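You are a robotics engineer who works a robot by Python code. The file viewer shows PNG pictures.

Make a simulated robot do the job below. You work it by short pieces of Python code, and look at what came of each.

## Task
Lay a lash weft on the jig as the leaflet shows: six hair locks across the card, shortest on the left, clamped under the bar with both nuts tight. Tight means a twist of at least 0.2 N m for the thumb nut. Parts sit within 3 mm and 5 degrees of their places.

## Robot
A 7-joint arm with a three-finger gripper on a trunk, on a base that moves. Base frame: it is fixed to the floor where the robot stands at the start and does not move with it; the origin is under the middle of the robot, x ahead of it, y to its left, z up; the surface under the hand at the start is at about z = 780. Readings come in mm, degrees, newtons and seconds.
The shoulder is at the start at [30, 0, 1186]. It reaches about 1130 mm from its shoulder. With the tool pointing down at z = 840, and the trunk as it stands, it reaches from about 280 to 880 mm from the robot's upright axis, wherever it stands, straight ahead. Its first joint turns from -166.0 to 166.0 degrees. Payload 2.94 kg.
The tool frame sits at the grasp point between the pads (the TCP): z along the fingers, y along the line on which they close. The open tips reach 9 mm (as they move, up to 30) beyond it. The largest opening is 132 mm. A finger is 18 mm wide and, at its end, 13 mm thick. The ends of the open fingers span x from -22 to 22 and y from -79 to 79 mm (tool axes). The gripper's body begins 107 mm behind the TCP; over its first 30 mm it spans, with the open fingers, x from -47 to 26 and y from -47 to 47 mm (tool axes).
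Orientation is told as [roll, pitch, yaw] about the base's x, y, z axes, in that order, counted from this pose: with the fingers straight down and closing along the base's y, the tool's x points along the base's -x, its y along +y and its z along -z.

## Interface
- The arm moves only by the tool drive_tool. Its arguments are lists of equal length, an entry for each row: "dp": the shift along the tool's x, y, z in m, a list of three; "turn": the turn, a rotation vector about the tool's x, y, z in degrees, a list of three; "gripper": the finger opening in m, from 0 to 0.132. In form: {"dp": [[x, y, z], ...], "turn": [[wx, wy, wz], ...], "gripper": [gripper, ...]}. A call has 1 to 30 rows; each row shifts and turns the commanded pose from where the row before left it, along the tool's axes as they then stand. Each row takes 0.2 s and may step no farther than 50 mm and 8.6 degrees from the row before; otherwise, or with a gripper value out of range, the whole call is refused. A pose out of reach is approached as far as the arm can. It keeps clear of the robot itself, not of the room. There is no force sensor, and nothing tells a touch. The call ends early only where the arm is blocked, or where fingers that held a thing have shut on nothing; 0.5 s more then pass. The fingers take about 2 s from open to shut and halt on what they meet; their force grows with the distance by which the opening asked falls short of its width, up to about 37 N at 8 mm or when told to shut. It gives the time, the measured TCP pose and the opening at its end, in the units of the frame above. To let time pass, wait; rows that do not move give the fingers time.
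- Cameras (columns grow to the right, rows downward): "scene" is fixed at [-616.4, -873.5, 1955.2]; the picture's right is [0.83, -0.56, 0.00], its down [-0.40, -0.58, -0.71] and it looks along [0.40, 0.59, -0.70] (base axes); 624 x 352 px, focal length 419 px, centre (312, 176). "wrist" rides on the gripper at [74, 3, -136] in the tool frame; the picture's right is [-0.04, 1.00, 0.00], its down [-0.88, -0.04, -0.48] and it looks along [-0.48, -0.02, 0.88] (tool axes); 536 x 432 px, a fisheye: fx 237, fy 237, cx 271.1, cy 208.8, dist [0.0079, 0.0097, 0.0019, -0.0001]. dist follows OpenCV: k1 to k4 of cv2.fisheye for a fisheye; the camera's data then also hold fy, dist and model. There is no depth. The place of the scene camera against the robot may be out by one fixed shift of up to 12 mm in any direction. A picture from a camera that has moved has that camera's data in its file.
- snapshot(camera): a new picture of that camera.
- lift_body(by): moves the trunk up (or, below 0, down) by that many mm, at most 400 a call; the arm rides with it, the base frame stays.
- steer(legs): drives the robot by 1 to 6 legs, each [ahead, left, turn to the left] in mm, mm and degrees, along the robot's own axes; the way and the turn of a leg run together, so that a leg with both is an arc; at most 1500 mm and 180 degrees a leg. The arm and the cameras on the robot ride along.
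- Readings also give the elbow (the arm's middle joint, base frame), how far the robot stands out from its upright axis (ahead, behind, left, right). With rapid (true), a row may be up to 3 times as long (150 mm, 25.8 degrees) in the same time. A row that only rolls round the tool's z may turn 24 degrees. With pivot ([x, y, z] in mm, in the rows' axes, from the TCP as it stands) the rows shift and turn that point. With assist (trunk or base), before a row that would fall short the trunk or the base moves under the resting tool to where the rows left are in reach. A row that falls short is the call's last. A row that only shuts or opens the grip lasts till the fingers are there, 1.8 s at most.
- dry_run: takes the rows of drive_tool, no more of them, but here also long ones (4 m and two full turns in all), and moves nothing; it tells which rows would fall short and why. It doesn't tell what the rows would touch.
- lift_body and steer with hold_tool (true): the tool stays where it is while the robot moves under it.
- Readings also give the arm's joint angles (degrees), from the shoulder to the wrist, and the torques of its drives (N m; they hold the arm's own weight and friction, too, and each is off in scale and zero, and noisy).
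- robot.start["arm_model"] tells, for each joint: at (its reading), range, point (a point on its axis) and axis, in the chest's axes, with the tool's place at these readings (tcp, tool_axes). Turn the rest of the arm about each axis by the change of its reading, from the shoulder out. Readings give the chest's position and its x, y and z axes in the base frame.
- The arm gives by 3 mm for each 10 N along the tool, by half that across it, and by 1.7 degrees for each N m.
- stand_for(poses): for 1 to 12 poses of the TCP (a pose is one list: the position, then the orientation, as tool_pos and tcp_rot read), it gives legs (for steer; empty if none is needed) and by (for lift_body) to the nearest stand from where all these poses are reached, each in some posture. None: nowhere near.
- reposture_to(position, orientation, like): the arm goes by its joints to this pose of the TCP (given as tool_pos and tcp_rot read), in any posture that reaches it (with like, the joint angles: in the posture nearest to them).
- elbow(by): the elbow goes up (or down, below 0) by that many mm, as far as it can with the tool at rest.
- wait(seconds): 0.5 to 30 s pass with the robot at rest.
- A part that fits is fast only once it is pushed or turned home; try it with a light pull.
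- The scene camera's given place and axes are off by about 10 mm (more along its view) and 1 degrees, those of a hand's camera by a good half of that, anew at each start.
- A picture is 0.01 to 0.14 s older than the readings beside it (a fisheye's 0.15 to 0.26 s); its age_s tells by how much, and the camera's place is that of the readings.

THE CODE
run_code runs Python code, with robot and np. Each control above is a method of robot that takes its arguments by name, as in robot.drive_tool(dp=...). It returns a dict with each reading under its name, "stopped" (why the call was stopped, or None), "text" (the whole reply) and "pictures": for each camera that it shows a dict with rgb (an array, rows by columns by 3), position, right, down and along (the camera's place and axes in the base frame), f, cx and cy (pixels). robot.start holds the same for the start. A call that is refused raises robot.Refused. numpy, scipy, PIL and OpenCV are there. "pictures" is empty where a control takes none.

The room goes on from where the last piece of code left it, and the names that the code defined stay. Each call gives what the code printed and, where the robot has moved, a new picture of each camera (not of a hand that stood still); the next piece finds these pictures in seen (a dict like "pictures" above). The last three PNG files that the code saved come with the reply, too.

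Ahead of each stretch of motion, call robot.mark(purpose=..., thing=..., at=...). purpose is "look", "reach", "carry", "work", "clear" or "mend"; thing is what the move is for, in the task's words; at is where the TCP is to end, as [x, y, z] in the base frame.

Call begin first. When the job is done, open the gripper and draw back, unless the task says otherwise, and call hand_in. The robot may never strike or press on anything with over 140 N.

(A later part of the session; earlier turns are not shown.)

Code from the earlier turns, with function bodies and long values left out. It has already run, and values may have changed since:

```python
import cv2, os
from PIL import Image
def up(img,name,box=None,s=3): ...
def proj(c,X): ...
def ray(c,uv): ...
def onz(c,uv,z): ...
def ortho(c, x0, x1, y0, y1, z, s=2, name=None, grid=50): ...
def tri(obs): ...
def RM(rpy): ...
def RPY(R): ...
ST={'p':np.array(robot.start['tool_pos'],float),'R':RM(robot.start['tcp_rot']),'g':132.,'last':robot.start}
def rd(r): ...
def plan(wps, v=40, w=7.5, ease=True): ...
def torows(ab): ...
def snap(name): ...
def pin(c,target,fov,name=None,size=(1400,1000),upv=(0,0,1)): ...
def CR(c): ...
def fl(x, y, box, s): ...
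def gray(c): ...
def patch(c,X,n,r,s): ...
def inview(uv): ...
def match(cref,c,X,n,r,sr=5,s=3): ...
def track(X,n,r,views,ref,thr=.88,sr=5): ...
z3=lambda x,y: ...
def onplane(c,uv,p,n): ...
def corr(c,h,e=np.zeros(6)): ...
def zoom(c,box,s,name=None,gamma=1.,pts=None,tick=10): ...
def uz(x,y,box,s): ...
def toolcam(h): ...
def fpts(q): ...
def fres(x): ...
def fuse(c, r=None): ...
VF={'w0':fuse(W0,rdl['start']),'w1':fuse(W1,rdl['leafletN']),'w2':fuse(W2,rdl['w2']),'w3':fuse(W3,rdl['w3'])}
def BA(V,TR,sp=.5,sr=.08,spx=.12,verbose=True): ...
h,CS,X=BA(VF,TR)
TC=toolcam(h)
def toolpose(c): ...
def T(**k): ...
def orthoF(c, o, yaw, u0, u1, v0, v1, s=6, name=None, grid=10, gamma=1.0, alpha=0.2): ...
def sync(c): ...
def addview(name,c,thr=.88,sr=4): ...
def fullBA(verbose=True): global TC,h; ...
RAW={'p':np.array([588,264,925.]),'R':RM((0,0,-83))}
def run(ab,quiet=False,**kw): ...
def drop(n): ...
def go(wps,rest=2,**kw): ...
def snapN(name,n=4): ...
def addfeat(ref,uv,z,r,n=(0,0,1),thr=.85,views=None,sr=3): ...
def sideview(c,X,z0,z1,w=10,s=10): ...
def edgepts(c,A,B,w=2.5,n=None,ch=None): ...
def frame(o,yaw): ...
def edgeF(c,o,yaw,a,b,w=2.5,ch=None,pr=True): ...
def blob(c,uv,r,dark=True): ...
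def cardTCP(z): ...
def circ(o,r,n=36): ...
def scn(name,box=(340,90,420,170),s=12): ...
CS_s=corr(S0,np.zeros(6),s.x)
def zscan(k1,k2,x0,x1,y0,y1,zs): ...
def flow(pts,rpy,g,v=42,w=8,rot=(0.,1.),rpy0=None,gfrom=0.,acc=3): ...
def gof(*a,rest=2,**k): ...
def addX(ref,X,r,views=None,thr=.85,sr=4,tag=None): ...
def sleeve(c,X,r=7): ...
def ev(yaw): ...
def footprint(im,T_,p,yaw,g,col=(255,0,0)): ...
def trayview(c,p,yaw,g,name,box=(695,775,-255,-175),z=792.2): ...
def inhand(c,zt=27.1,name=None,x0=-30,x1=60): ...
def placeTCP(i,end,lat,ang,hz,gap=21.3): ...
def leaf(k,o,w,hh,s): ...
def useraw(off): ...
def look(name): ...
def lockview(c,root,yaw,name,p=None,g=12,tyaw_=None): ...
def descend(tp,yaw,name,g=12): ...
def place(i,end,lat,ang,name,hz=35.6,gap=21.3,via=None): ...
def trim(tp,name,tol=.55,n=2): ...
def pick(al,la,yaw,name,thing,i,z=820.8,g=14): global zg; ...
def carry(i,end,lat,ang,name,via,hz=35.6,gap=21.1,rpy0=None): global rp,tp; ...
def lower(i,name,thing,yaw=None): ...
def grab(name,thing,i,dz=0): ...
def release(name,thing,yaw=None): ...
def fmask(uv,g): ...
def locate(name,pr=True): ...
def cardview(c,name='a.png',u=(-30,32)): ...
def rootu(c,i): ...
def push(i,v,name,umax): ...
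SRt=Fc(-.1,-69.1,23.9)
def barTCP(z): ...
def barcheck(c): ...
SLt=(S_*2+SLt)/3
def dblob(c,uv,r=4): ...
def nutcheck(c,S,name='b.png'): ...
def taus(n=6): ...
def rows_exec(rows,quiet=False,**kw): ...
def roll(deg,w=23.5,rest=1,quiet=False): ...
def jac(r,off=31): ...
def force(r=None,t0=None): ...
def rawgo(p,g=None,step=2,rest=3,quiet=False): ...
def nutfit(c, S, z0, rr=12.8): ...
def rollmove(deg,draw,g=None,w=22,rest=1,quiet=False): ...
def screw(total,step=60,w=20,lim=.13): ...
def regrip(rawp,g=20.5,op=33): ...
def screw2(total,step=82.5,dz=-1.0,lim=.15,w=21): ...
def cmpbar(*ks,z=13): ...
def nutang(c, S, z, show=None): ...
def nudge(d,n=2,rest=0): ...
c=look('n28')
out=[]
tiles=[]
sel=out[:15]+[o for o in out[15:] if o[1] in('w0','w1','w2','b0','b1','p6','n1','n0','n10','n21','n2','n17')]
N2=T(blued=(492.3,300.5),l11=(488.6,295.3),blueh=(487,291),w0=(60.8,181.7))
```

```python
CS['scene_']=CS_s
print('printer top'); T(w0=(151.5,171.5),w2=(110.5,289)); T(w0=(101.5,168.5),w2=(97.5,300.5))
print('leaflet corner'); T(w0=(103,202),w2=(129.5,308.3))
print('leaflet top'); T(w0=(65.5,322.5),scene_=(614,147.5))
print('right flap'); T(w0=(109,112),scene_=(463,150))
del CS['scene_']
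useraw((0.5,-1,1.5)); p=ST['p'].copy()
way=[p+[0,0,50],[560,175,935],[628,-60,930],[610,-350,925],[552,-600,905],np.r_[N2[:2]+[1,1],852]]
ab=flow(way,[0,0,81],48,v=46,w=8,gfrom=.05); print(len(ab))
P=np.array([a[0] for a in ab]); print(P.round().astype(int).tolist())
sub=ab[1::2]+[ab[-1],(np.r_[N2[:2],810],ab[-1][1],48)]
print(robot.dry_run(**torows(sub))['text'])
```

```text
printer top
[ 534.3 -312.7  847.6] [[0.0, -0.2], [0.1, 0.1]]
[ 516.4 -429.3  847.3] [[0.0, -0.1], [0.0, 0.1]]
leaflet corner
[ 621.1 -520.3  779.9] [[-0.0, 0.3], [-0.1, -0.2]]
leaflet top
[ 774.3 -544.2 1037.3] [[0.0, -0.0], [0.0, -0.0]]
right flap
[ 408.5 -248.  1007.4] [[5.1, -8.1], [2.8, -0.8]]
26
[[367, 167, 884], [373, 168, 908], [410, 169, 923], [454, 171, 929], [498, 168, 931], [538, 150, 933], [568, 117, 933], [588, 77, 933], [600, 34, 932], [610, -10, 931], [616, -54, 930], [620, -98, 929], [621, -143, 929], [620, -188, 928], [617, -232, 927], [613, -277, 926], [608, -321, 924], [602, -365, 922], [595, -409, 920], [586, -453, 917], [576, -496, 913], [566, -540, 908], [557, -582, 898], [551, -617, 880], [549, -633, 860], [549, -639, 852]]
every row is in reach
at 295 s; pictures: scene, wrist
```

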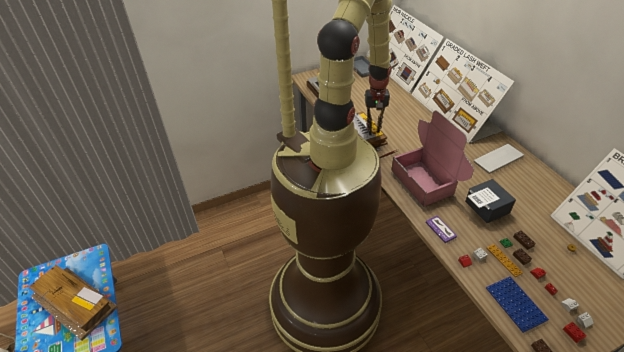

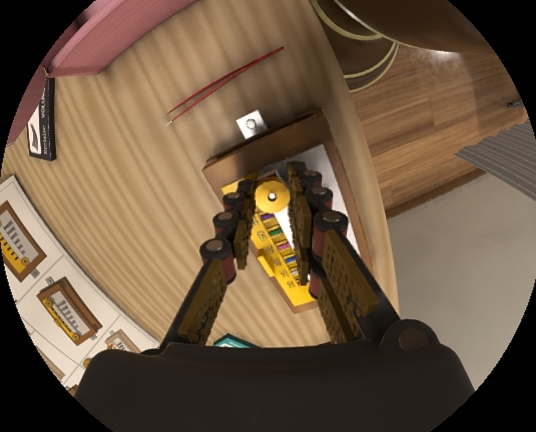

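```python
r=nudge(0,n=1,rest=0)
robot.mark(purpose='clear',thing='thumb nut',at=[373,168,908])
go([(ST['p'],None,35)],rest=0)
c=look('n29'); nutang(c,SRt,855.5); nutfit(c,SRt,855.5)
useraw((0.5,-1,1.5)); p=ST['p'].copy()
robot.mark(purpose='reach',thing='thumb nut',at=[548,-640,810])
way=[p+[0,0,55],[560,175,935],[628,-60,930],[610,-350,925],[552,-600,905],np.r_[N2[:2]+[2,0],848]]
ab=flow(way,[0,0,81],44,v=46,w=8,gfrom=.05); print(len(ab))
r=run(ab+[ab[-1]]*(30-len(ab)))
c=look('m0')
zoom(c,(200,120,360,280),6,'b.png',.8,proj(c,circ(N2,12.5,24)),tick=20);
```

```text
295.7 yaw 55.3 pos [366.5, 165.8, 872.0] lag 1.2 open 23.8 tau [-0.19, -18.95, -21.43, -7.61, 0.53, -0.57, 0.38]
t 296.6 cmd [367.5 167.3 873.5] [ 0.   0.  55.3] raw [367.  168.3 872. ] [ 0.   0.  55.3] | meas [367.2, 166.2, 872.6] [0.0, 0.1, 55.5] open 34.6 
  q [-26.1, 4.2, 44.2, 114.6, 0.1, 16.8, -29.6] tau [-0.14, -17.94, -18.76, -5.48, 0.07, 0.16, 0.03] chest [3.2, 3.2, 1183.7]
n29 42 pts 88 edge; e [ 1.72  1.83  0.32 -0.   -0.02 -0.2 ] med 0.15 0.19
  est [368.76 167.31 873.22] [-0.01  0.09 55.28] est-cmd [ 1.26  0.01 -0.28] est-raw [ 1.76 -0.99  1.22]
n29 R 12.50 centre [-0.2   0.13] [(12, 0.113, 20.2), (16, 0.091, 20.3), (18, 0.046, 11.4), (20, 0.032, 4.7), (24, 0.109, 6.9)]
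26
t 303.3 cmd [ 549.9 -640.2  848. ] [ 0.  0. 81.] raw [ 549.4 -639.2  846.5] [ 0.  0. 81.] | meas [555.6, -639.5, 849.9] [-0.1, 0.1, 81.2] open 43.9 
  q [50.7, 67.3, 11.3, 38.7, 0.1, 62.2, -131.9] tau [-0.4, -40.99, -29.05, -14.05, -0.07, 0.31, -0.01] chest [5.0, -5.0, 1184.2]
m0 0 pts 0 edge; e [0. 0. 0. 0. 0. 0.] med None None
  est [ 555.4  -638.97  850.52] [-0.15  0.08 81.22] est-cmd [5.52 1.2  2.52] est-raw [6.02 0.2  4.02]
at 303 s; pictures: scene, wrist, a.png, b.png
```

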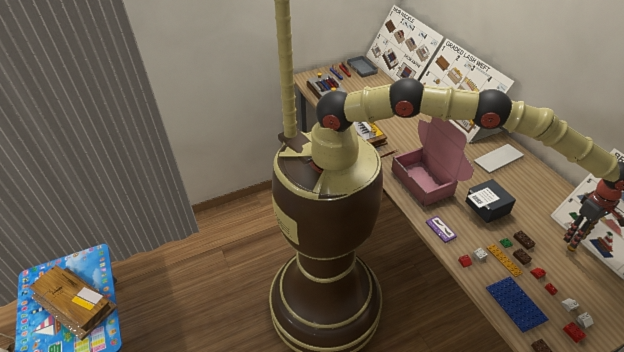

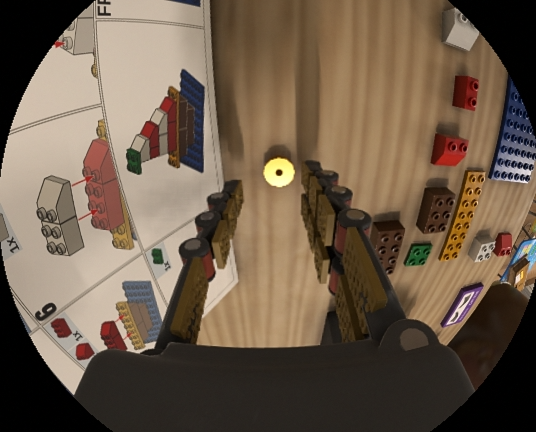

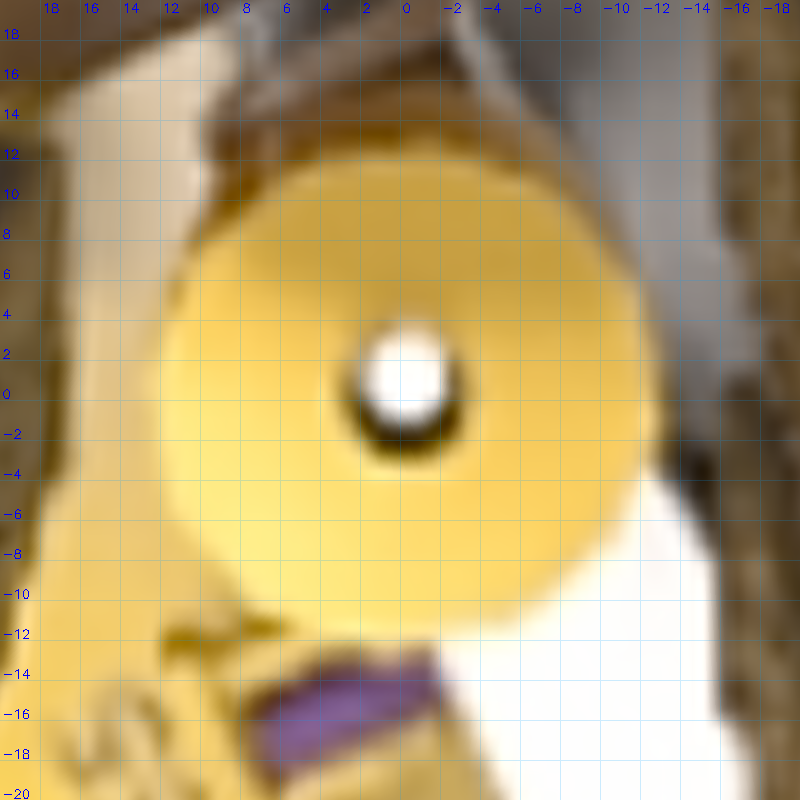

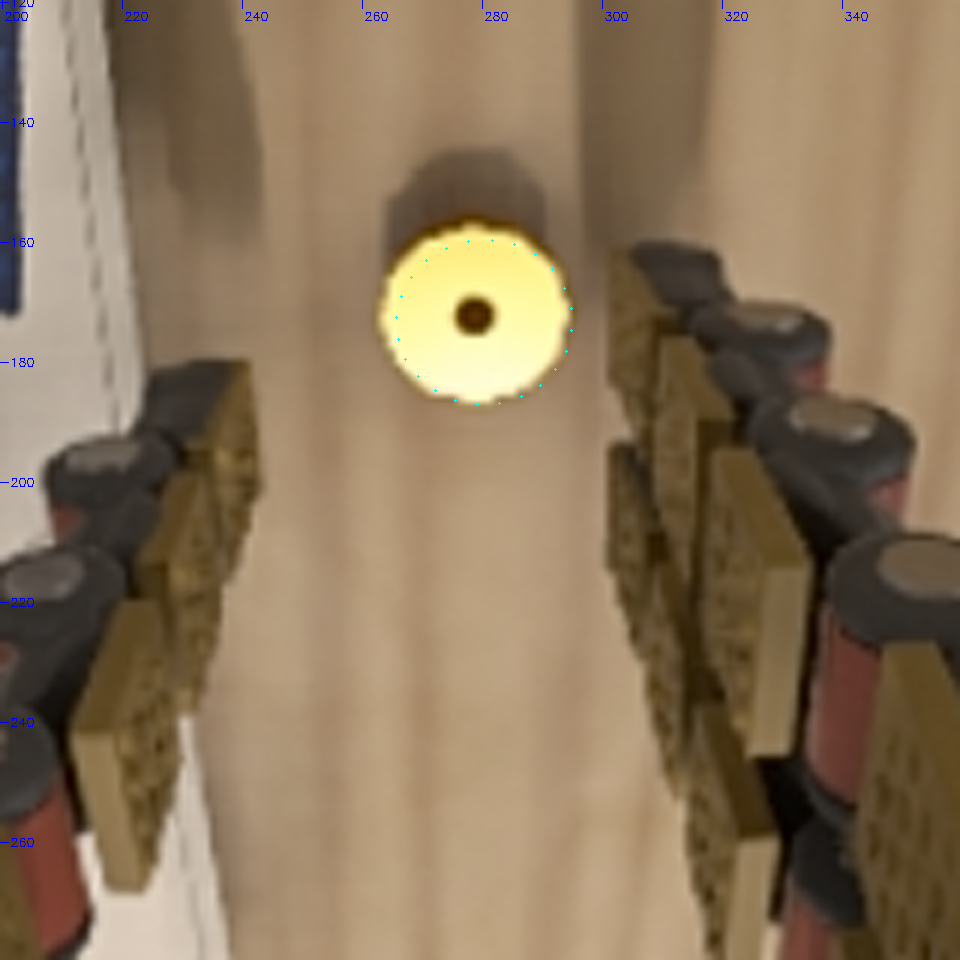

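```python
uv0=dblob(c,(278.7,172.2),6); X=onz(c,uv0,793); print(uv0,X); nutang(c,X,793)
gof([np.r_[X[:2],830],np.r_[X[:2],816]],[0,0,81],40,v=12,rest=3)
c=look('m1')
uv1=dblob(c,proj(c,X),7); print(uv1); T(m0=uv0,m1=uv1); T(m1=uv1,w0=(60.8,181.7))
for z in (791,793,795):
    X1=onz(c,uv1,z); print(z,X1.round(1),(ST['Rm'].T@(X1-ST['p'])).round(1)); nutang(c,X1,z)
zoom(c,(200,120,360,280),6,'b.png',.8,proj(c,circ(X,12.5,24)),tick=20);
nutfit(c,onz(c,uv1,793),793);
```

```text
[278.64263372 172.18293192] [ 549.01449519 -641.78228224  793.        ]
m0 R 13.03 centre [-0.06  0.17] [(12, 0.171, 22.1), (16, 0.036, 9.7), (18, 0.026, 8.7), (20, 0.018, 10.2), (24, 0.021, 11.2)]
t 305.2 cmd [ 549.  -641.8  816. ] [ 0.  0. 81.] raw [ 543. -642.  812.] [ 0.  0. 81.] | meas [549.3, -642.8, 813.3] [0.0, 0.0, 81.2] open 40.0 
  q [51.0, 70.3, 11.5, 37.2, 0.0, 60.7, -132.3] tau [-0.61, -41.82, -28.66, -13.75, -0.09, 0.2, -0.02] chest [5.0, -5.2, 1184.1]
m1 0 pts 0 edge; e [0. 0. 0. 0. 0. 0.] med None None
  est [ 549.93 -641.79  814.17] [ 0.02 -0.02 81.18] est-cmd [ 0.92 -0.01 -1.83] est-raw [6.94 0.19 2.19]
[273.39113731 192.11485159]
[ 549.7 -636.1  777. ] [[-0.0, -0.0], [0.0, 0.0]]
[ 548.6 -642.6  791.4] [[-0.1, 0.0], [-0.0, -0.0]]
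791 [ 548.6 -642.4  791. ] [ 0.8  1.2 23.2]
m1 R 13.00 centre [-0.06  0.11] [(12, 0.183, 20.0), (16, 0.063, 1.4), (18, 0.036, 7.6), (20, 0.037, 12.6), (24, 0.023, 9.0)]
793 [ 548.4 -643.3  793. ] [ 1.7  1.3 21.2]
m1 R 12.83 centre [-0.05  0.1 ] [(12, 0.175, 19.9), (16, 0.06, 1.0), (18, 0.035, 7.5), (20, 0.038, 12.2), (24, 0.016, 9.1)]
795 [ 548.3 -644.2  795. ] [ 2.6  1.3 19.2]
m1 R 12.66 centre [-0.06  0.1 ] [(12, 0.175, 20.0), (16, 0.06, 1.2), (18, 0.035, 8.3), (20, 0.034, 13.1), (24, 0.028, 9.3)]
at 305 s; pictures: scene, wrist, b.png, a.png
```

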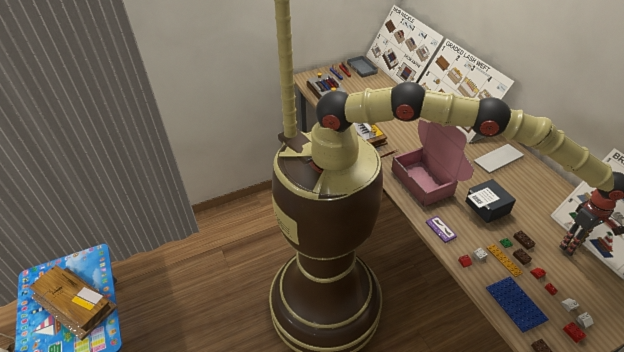

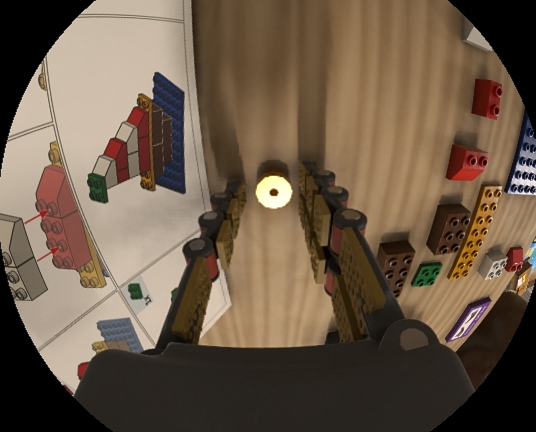

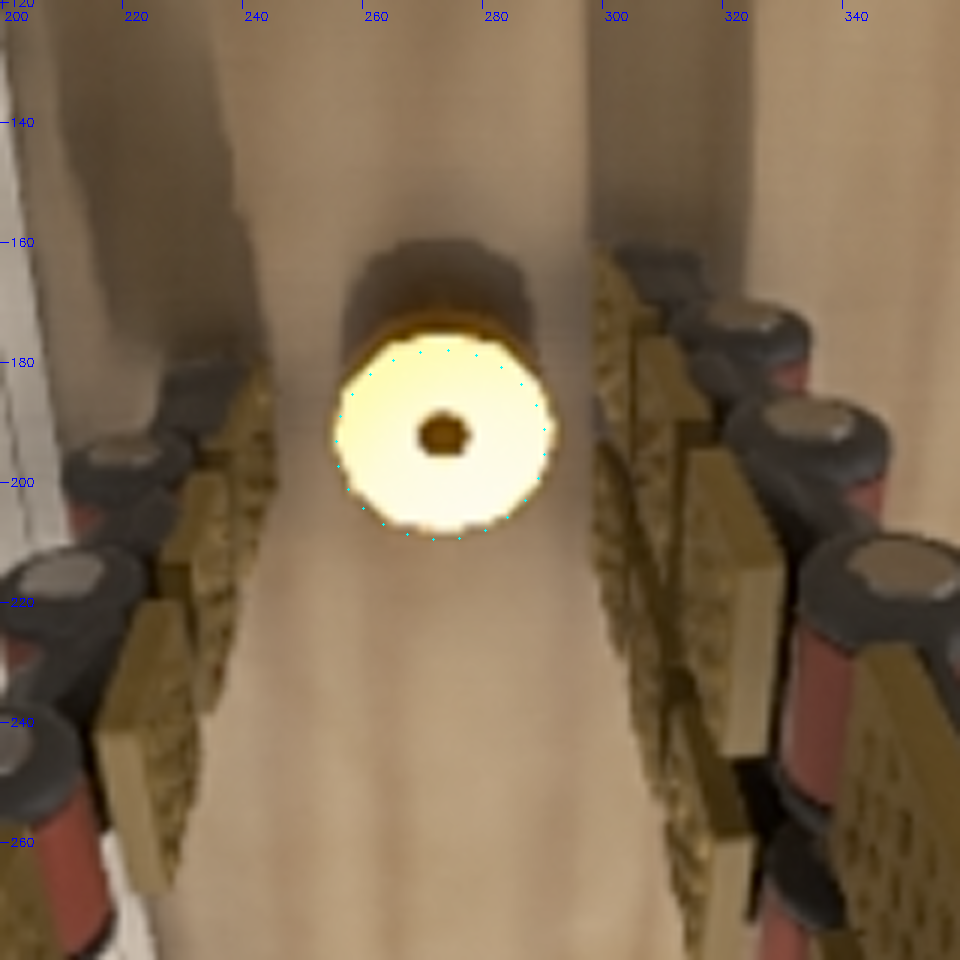

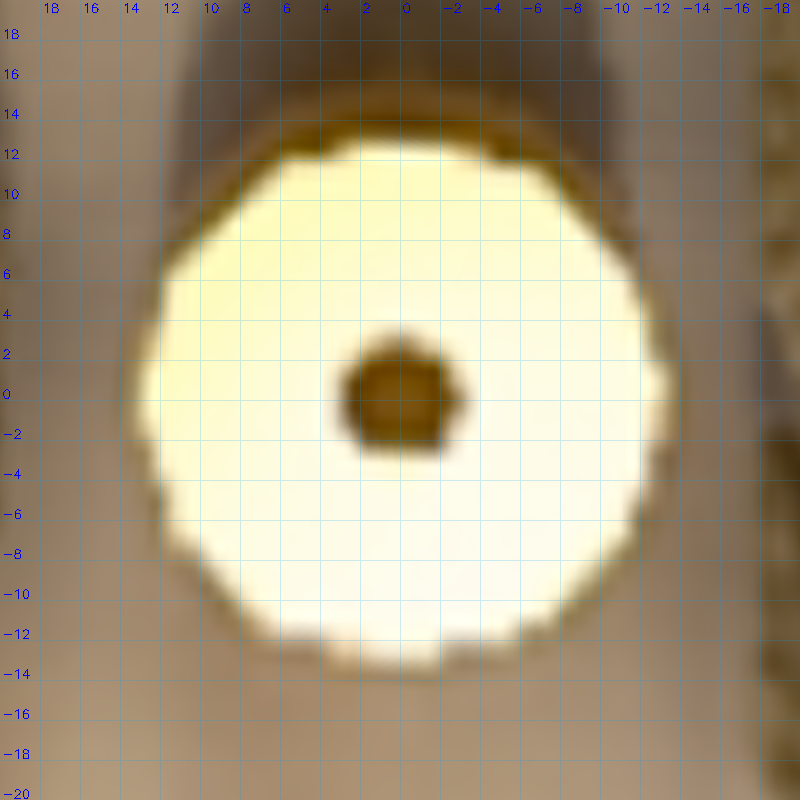

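```python
X=onz(c,uv1,794.7)
Rn=RM([0,0,95]); tgt=X-Rn@np.array([0.2,0.4,17.8])
go([(tgt,[0,0,95],34)],rest=0,w=8,quiet=True)
go([(ST['p'],None,16)],rest=2)
c=look('m2')
uv2=dblob(c,(271.7,196),7); print(uv2)
def inh(c,uv,zt):
    d=ST['Rm'].T@ray(c,np.array(uv)); return TC['position']+d*(zt-TC['position'][2])/d[2]
for zt in (16,18,20):
    q=inh(c,uv2,zt); print(q.round(2)); X1=ST['p']+ST['Rm']@q; nutang(c,X1,X1[2])
zoom(c,(220,130,330,240),9,'b.png',.9,None,tick=20);
```

```text
t 307.8 cmd [ 548.7 -643.8  812.5] [ 0.  0. 95.] raw [ 541.7 -644.   810.3] [ 0.  0. 95.] | meas [548.6, -643.9, 810.5] [-0.2, 0.0, 95.7] open 23.9 
  q [51.3, 70.7, 11.3, 37.0, 0.2, 60.6, -147.0] tau [-0.47, -41.97, -29.11, -13.57, -0.1, 0.24, 0.01] chest [5.0, -5.3, 1184.1]
m2 0 pts 0 edge; e [0. 0. 0. 0. 0. 0.] med None None
  est [ 548.39 -643.7   811.33] [-0.15 -0.02 95.66] est-cmd [-0.28  0.13 -1.17] est-raw [6.67 0.32 1.03]
[272.38102368 196.21257362]
[ 0.98  0.5  16.  ]
m2 R 12.54 centre [0.08 0.12] [(12, 0.137, 24.4), (16, 0.008, 4.4), (18, 0.021, 7.7), (20, 0.076, 8.5), (24, 0.092, 11.4)]
[ 0.03  0.47 18.  ]
m2 R 12.71 centre [0.08 0.13] [(12, 0.125, 24.6), (16, 0.002, 11.5), (18, 0.018, 9.1), (20, 0.074, 8.3), (24, 0.088, 11.4)]
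[-0.92  0.44 20.  ]
m2 R 12.88 centre [0.08 0.12] [(12, 0.135, 24.6), (16, 0.005, 17.5), (18, 0.017, 8.5), (20, 0.078, 8.3), (24, 0.095, 11.4)]
at 308 s; pictures: scene, wrist, b.png
```

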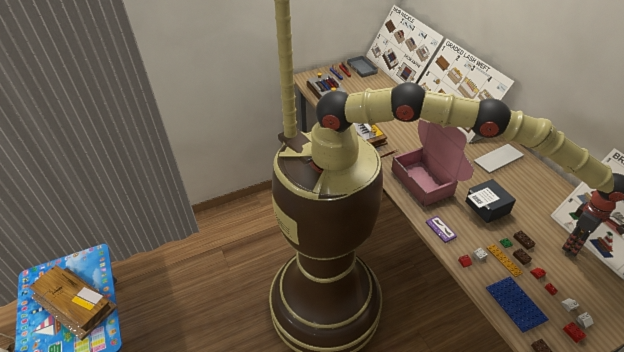

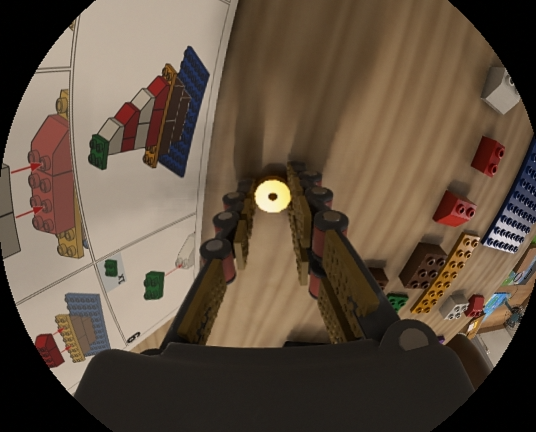

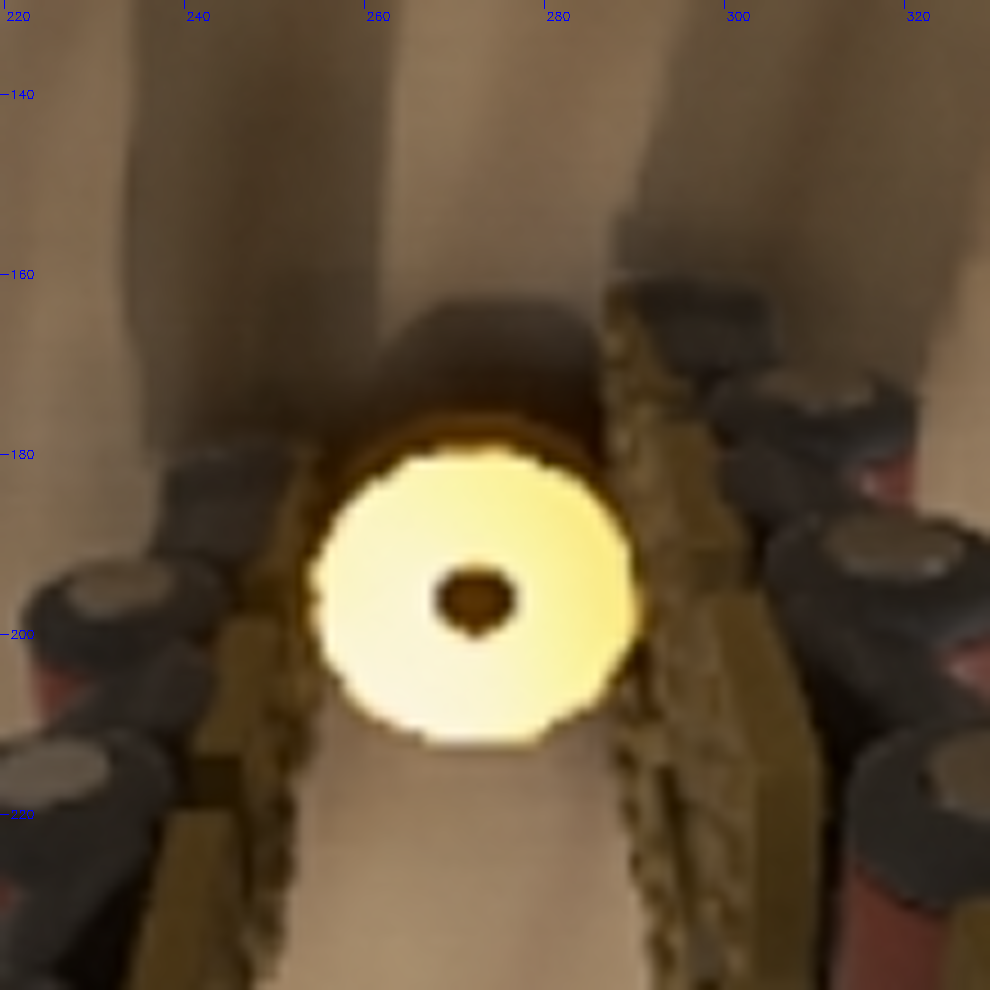

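```python
NH=np.array([0.7,0.5,16.7])
robot.mark(purpose='carry',thing='thumb nut',at=[float(SLt[0]),float(SLt[1]),876])
useraw((0.2,-1.8,2.5)); p=ST['p'].copy()
Rn=RM([0,0,201]); tg=np.r_[(SLt-Rn@NH)[:2],891]
way=[p+[0,0,45],[552,-600,905],[610,-350,925],[628,-60,930],[560,190,932],np.r_[tg[:2]+[6,-3],925],tg]
ab=flow(way,[0,0,201],16,v=47,w=8,rot=(.08,.95)); print(len(ab))
print(robot.dry_run(**torows(ab[1::2]+[ab[-1]]))['text'])
r=run(ab+[ab[-1]]*3)
c=look('m3')
def nutcheck(c,S,name='b.png'):
    R=ST['Rm']; bot=ST['p']+R@(NH+[0,0,15])
    print('nut bottom - stud tip',(bot-S).round(2))
    zoom(c,(220,130,330,240),9,name,.9,proj(c,circ(S,2.1,12)),tick=20); return bot-S
e=nutcheck(c,SLt)
for zt in (16,18):
    q=inh(c,uv2,zt); X1=ST['p']+ST['Rm']@q; nutang(c,X1,X1[2])
```

```text
27
every row is in reach
t 314.7 cmd [388.6 303.4 891. ] [   0.    0. -159.] raw [388.4 305.2 888.5] [   0.    0. -159.] | meas [386.1, 303.6, 890.6] [0.2, 0.1, -158.7] open 23.9 
  q [-40.4, 10.6, 40.6, 102.5, -0.3, 25.9, -160.7] tau [-0.26, -21.78, -21.87, -7.88, 0.0, 0.24, -0.02] chest [4.2, 3.9, 1184.7]
m3 1 pts 129 edge; e [ 0.36 -1.82  0.1   0.04  0.02 -0.  ] med 0.31 0.11
  est [385.75 302.07 890.51] [   0.05    0.19 -158.69] est-cmd [-2.88 -1.34 -0.49] est-raw [-2.68 -3.14  2.01]
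nut bottom - stud tip [-2.77 -1.33  6.52]
m3 R 13.17 centre [1.04 0.42] [(12, 0.031, 16.1), (16, 0.015, 11.4), (18, 0.055, 3.4), (20, 0.065, 8.7), (24, 0.073, 13.1)]
m3 R 13.24 centre [0.96 0.32] [(12, 0.02, 11.5), (16, 0.041, 11.4), (18, 0.077, 2.9), (20, 0.051, 8.6), (24, 0.071, 11.8)]
at 315 s; pictures: scene, wrist, b.png
```

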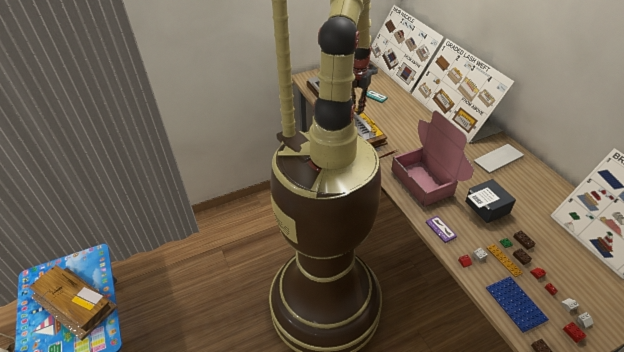

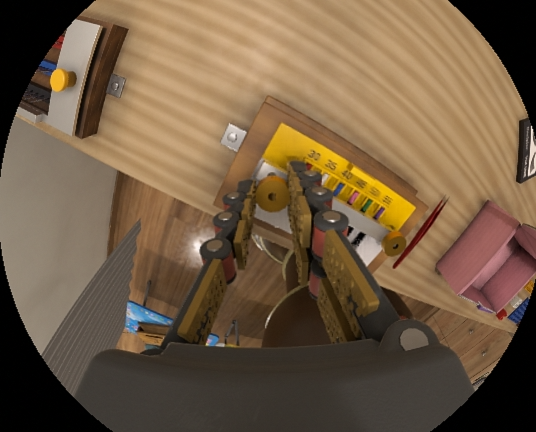

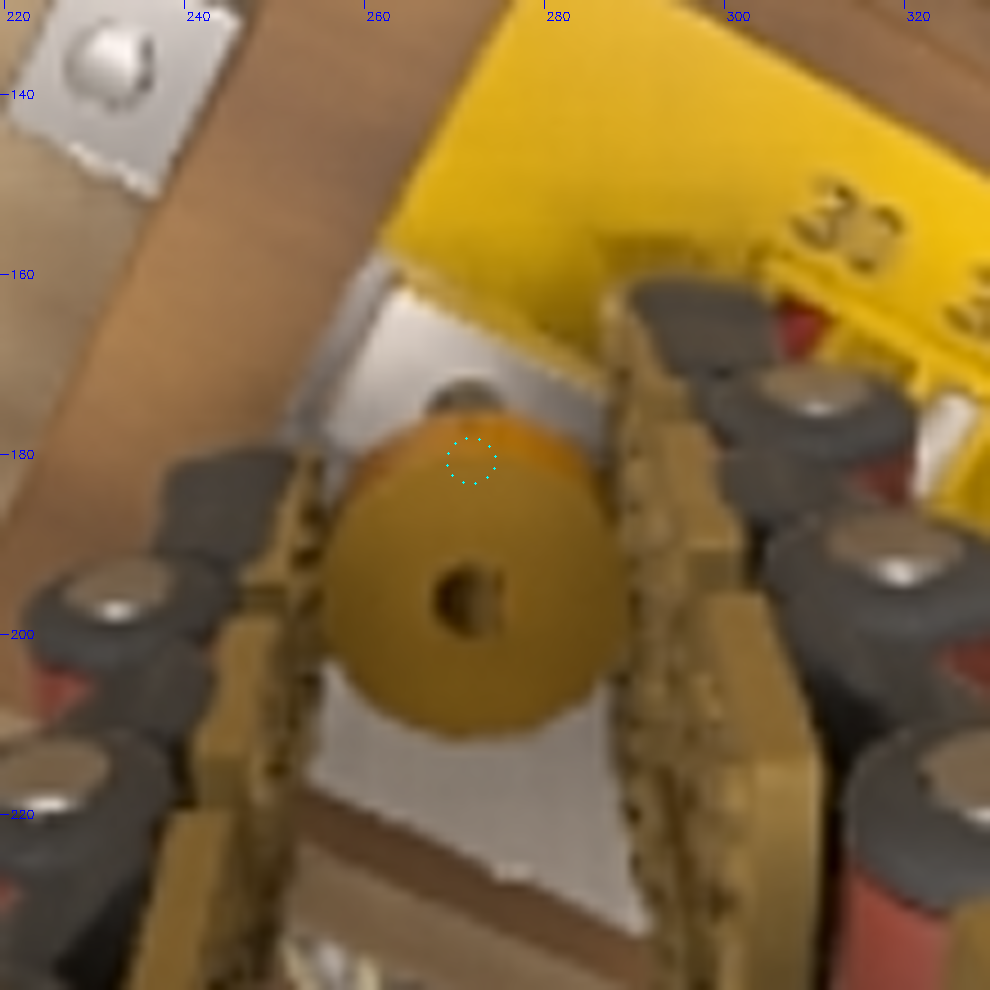

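```python
go([(ST['p']-np.r_[e[:2],4.8],None,16,2)],rest=3)
c=look('m4'); e=nutcheck(c,SLt)
```

```text
t 315.9 cmd [388.5 303.4 885.7] [   0.    0. -159.] raw [391.2 306.5 883.7] [   0.    0. -159.] | meas [390.2, 305.5, 887.5] [0.2, 0.1, -158.7] open 23.9 
  q [-40.4, 11.4, 40.6, 101.8, -0.3, 25.8, -160.7] tau [-0.54, -22.14, -21.86, -8.02, -0.02, 0.19, 0.01] chest [4.2, 4.0, 1184.7]
m4 2 pts 125 edge; e [-0.32 -2.21 -0.47  0.08 -0.   -0.03] med 0.2 0.1
  est [389.46 303.49 886.86] [   0.1     0.22 -158.69] est-cmd [0.94 0.09 1.14] est-raw [-1.74 -3.05  3.16]
nut bottom - stud tip [0.96 0.07 2.86]
at 316 s; pictures: scene, wrist, b.png
```

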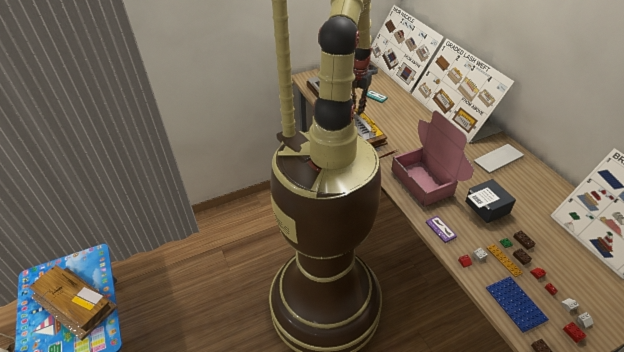

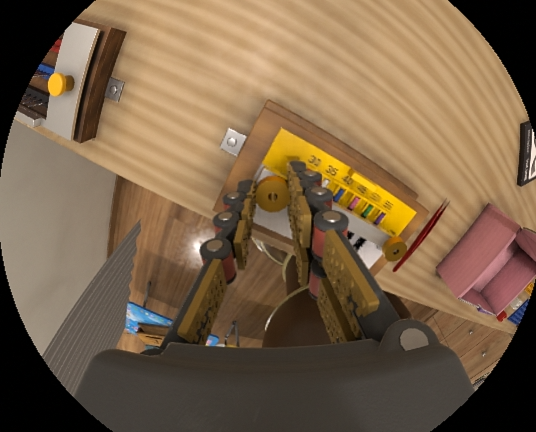

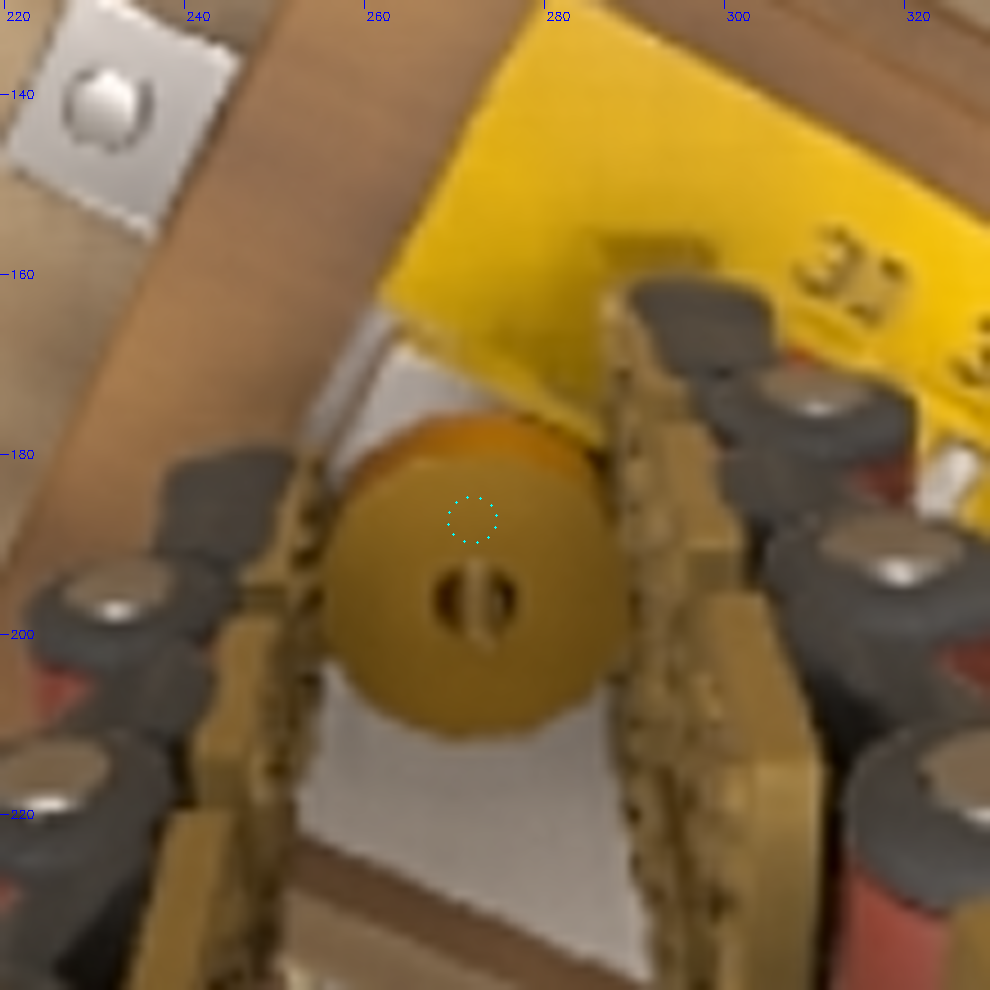

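```python
TAU0=np.array([-0.4,-22.45,-21.8,-7.75,-0.02,0.2,0.0])
p=ST['p'].copy()
go([(p+[-0.8,-0.1,-2],None,16,2),(p+[-0.8,-0.1,-7.5],None,16,2)],rest=3); force()
c=look('m5'); e=nutcheck(c,SLt)
```

```text
t 317.7 cmd [388.7 303.4 879.4] [   0.    0. -159.] raw [390.4 306.4 876.2] [   0.    0. -159.] | meas [390.5, 305.3, 877.1] [0.2, 0.1, -158.8] open 23.9 
  q [-40.3, 12.3, 41.1, 101.4, -0.4, 24.8, -160.7] tau [0.16, -23.53, -22.62, -8.09, 0.02, -0.01, -0.1] chest [3.3, 4.3, 1184.2]
  force on nut [-0.5 -0.2 -1.1] twist -0.05
m5 0 pts 127 edge; e [-0.02 -2.41  1.16  0.03  0.06  0.02] med None 0.11
  est [389.42 303.01 878.33] [   0.12    0.11 -158.7 ] est-cmd [ 0.76 -0.39 -1.03] est-raw [-0.98 -3.44  2.13]
nut bottom - stud tip [ 0.87 -0.45 -5.67]
at 318 s; pictures: scene, wrist, b.png
```

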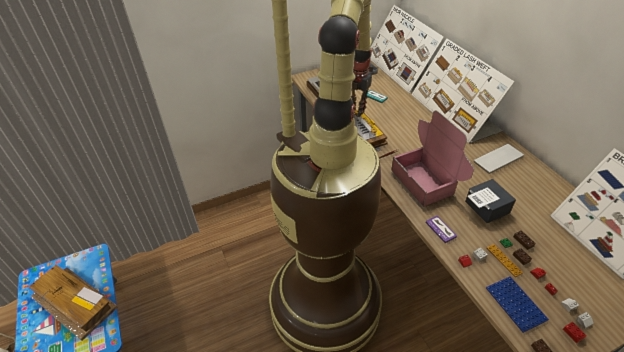

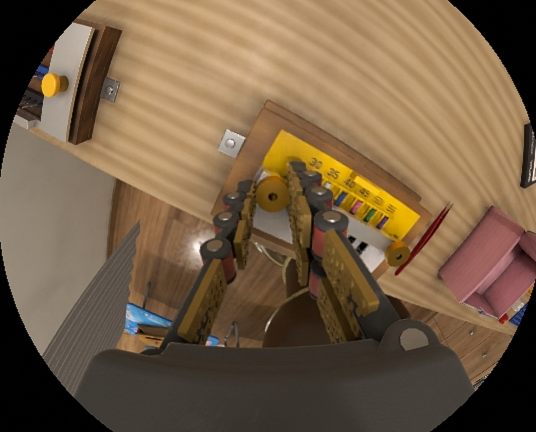

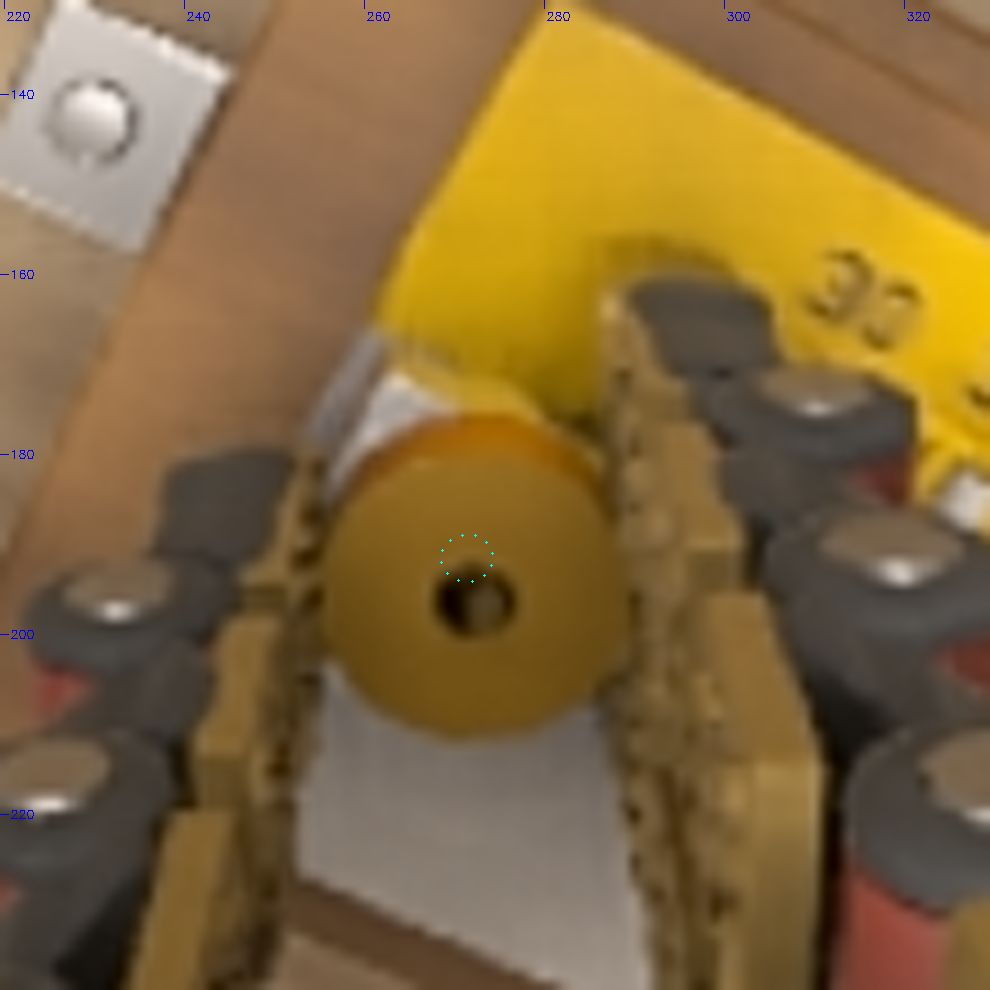

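```python
TAU0=np.array([-0.3,-22.9,-21.9,-7.6,-0.02,0.2,0.0])
go([(ST['p']+[-0.2,0.1,-4.2],None,16,2.2)],rest=1); F=force()
robot.mark(purpose='work',thing='thumb nut',at=[float(SLt[0]),float(SLt[1]),873])
if F[2]>1.5:
    screw2(326,step=163,dz=-1.0,w=20.5,lim=.2)
    c=look('m6'); nutfit(c,SLt,854)
    go([(ST['p']+[0,0,3.6],None,16,1.9)],rest=2); force()
    c=look('m7'); e=nutcheck(c,SLt)
```

```text
t 318.4 cmd [389.2 303.1 874.1] [   0.    0. -159.] raw [390.2 306.5 872. ] [   0.    0. -159.] | meas [390.5, 305.2, 877.1] [0.2, 0.1, -158.8] open 23.9 
  q [-40.3, 12.4, 41.1, 101.3, -0.2, 24.8, -160.9] tau [0.6, -18.97, -19.18, -6.51, -0.21, 0.25, -0.04] chest [4.2, 2.5, 1185.1]
  force on nut [-1.2  1.1  6.8] twist -0.03
320.6 163 q7 2.1 pos [389.6, 303.9, 875.6] lag 0.5 open 23.9 tau7 -0.02  force on nut [-2.8 -2.9 11.4] twist -0.01
322.6 326 q7 164.7 pos [389.7, 305.6, 876.2] lag 0.5 open 23.9 tau7 0.01  force on nut [-2.4  0.6  9.3] twist 0.03
m6 5 pts 81 edge; e [ 0.21 -2.07 -0.67  0.02 -0.03  0.18] med 0.7 0.12
  est [389.48 303.25 875.79] [   0.03    0.03 -124.32] est-cmd [0.26 0.15 2.57] est-raw [-0.72 -3.29  4.7 ]
t 323.5 cmd [389.5 303.3 879.4] [   0.    0. -125.] raw [390.2 306.5 874.7] [   0.    0. -125.] | meas [389.7, 305.6, 876.2] [0.1, 0.0, -124.6] open 23.9 
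  q [-40.3, 12.0, 41.9, 100.7, 0.1, 25.1, 164.7] tau [0.54, -22.94, -21.31, -6.87, -0.25, 0.42, 0.0] chest [3.7, 4.8, 1184.5]
  force on nut [-0.5  1.9  0.2] twist -0.00
m7 5 pts 79 edge; e [ 0.34 -2.09 -0.15  0.01  0.    0.04] med 0.21 0.1
  est [389.41 303.28 876.34] [   0.      0.01 -124.55] est-cmd [-0.07  0.02 -3.06] est-raw [-0.79 -3.27  1.64]
nut bottom - stud tip [ 0.76  0.37 -7.66]
at 324 s; pictures: scene, wrist, a.png, b.png
```

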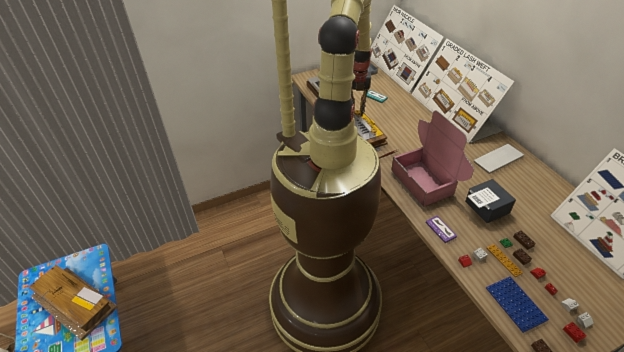

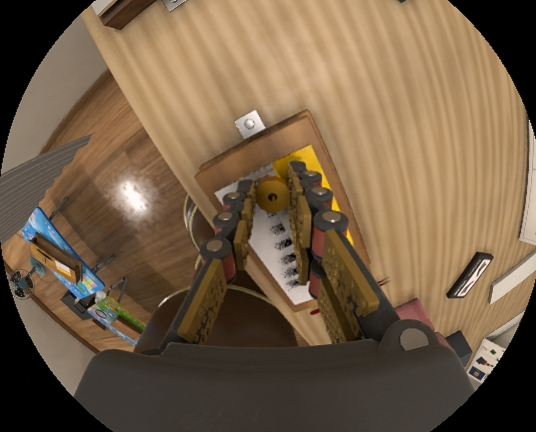

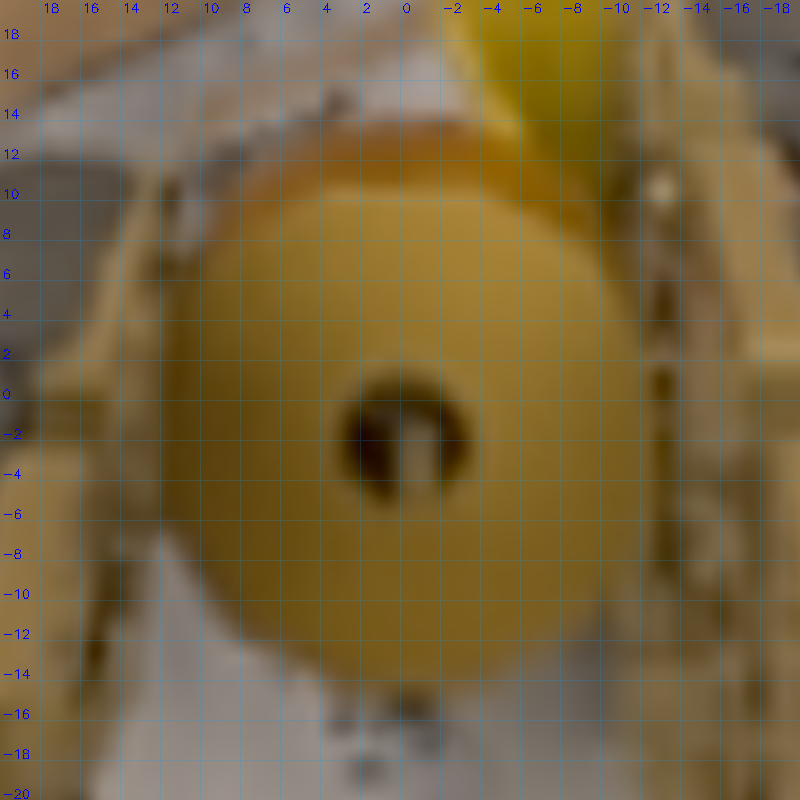

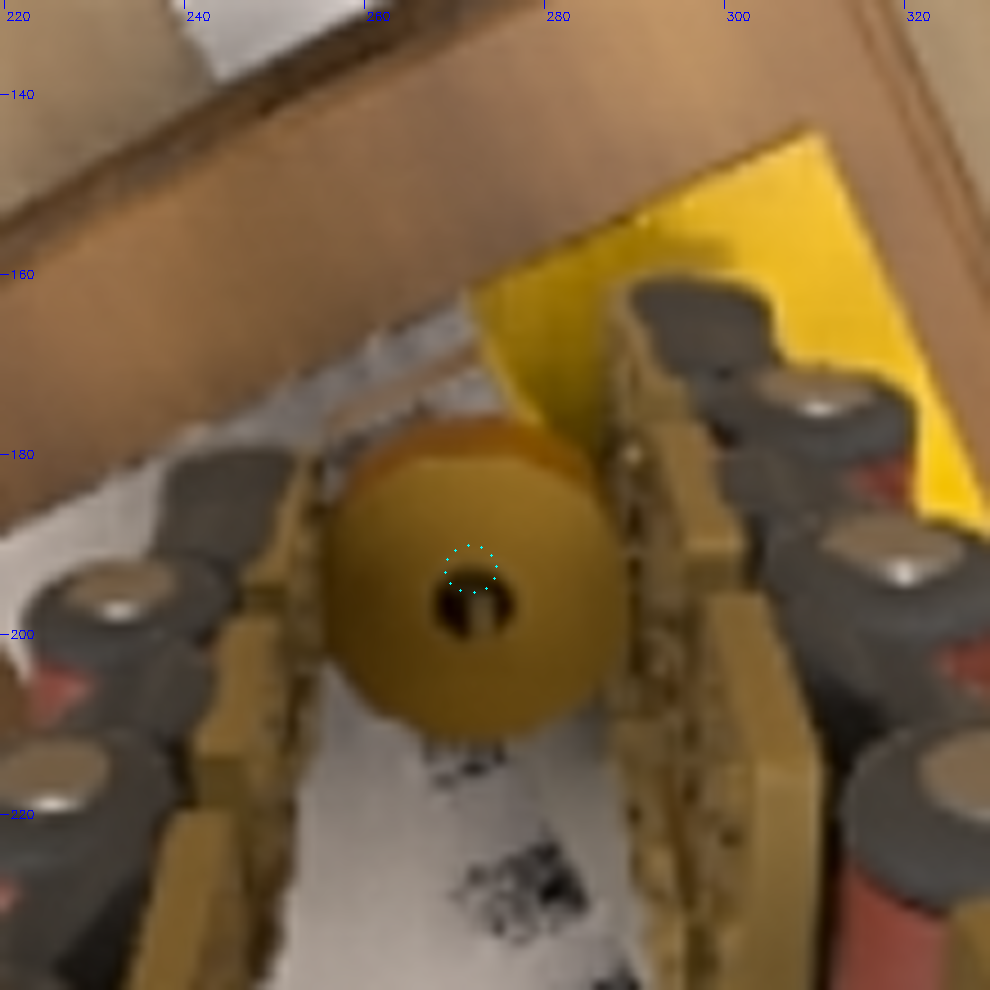

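```python
def regrip(rawp,back=330,g=20.5,op=33):
    go([(ST['p'],None,op)],rest=0,quiet=True)
    rollmove(-back,np.array(rawp)-RAW['p'],w=23.8,rest=0,quiet=True)
    go([(ST['p'],None,g)],rest=0); force()
for z in (873.8,873.2):
    regrip([390.0,306.5,z])
    d=screw2(330,step=165)
    if d<329 or abs(ST['last']['joint angles'][6]-165)>3: break
c=look('m8'); nutfit(c,SLt,854);
```

```text
t 328.6 cmd [389.2 303.2 875.4] [   0.    0. -155.] raw [390.  306.5 873.8] [   0.    0. -155.] | meas [387.8, 305.3, 873.5] [-0.2, 0.3, -154.6] open 24.5 
  q [-40.4, 12.1, 41.9, 101.1, -0.1, 24.4, -164.9] tau [-0.16, -21.79, -21.36, -7.89, -0.32, 0.1, 0.09] chest [2.4, 3.4, 1185.5]
  force on nut [-1.5  0.8  1.8] twist 0.04
330.6 165 q7 1.3 pos [390.1, 304.4, 873.8] lag -0.0 open 24.5 tau7 -0.06  force on nut [ 4.4 -1.4  2. ] twist -0.01
332.6 330 q7 166.0 pos [388.4, 304.9, 871.4] lag -0.1 open 24.5 tau7 0.03  force on nut [-1.4 -1.   4.1] twist -0.01
t 337.6 cmd [389.2 303.2 874.8] [   0.    0. -155.] raw [390.  306.5 873.2] [   0.    0. -155.] | meas [389.5, 305.0, 871.6] [0.0, 0.0, -154.6] open 23.9 
  q [-40.3, 12.1, 42.4, 100.5, 0.1, 24.7, -165.1] tau [-0.1, -22.13, -21.63, -7.85, -0.18, 0.26, 0.01] chest [2.7, 3.7, 1185.4]
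  force on nut [-0.6  0.6  0.5] twist -0.01
339.7 165 q7 1.2 pos [389.3, 304.0, 871.8] lag -0.0 open 23.9 tau7 -0.03  force on nut [ 1.3 -2.2  0.3] twist -0.03
341.7 330 q7 164.8 pos [387.3, 304.5, 870.9] lag 0.1 open 23.9 tau7 -0.05  force on nut [-2.   0.   0.5] twist -0.08
m8 0 pts 86 edge; e [ 0.76 -2.37 -0.87  0.01 -0.02  0.2 ] med None 0.21
  est [388.7  302.24 870.25] [  -0.09    0.12 -124.76] est-cmd [-0.51 -0.99 -3.68] est-raw [-1.3  -4.26 -2.04]
at 342 s; pictures: scene, wrist, a.png
```

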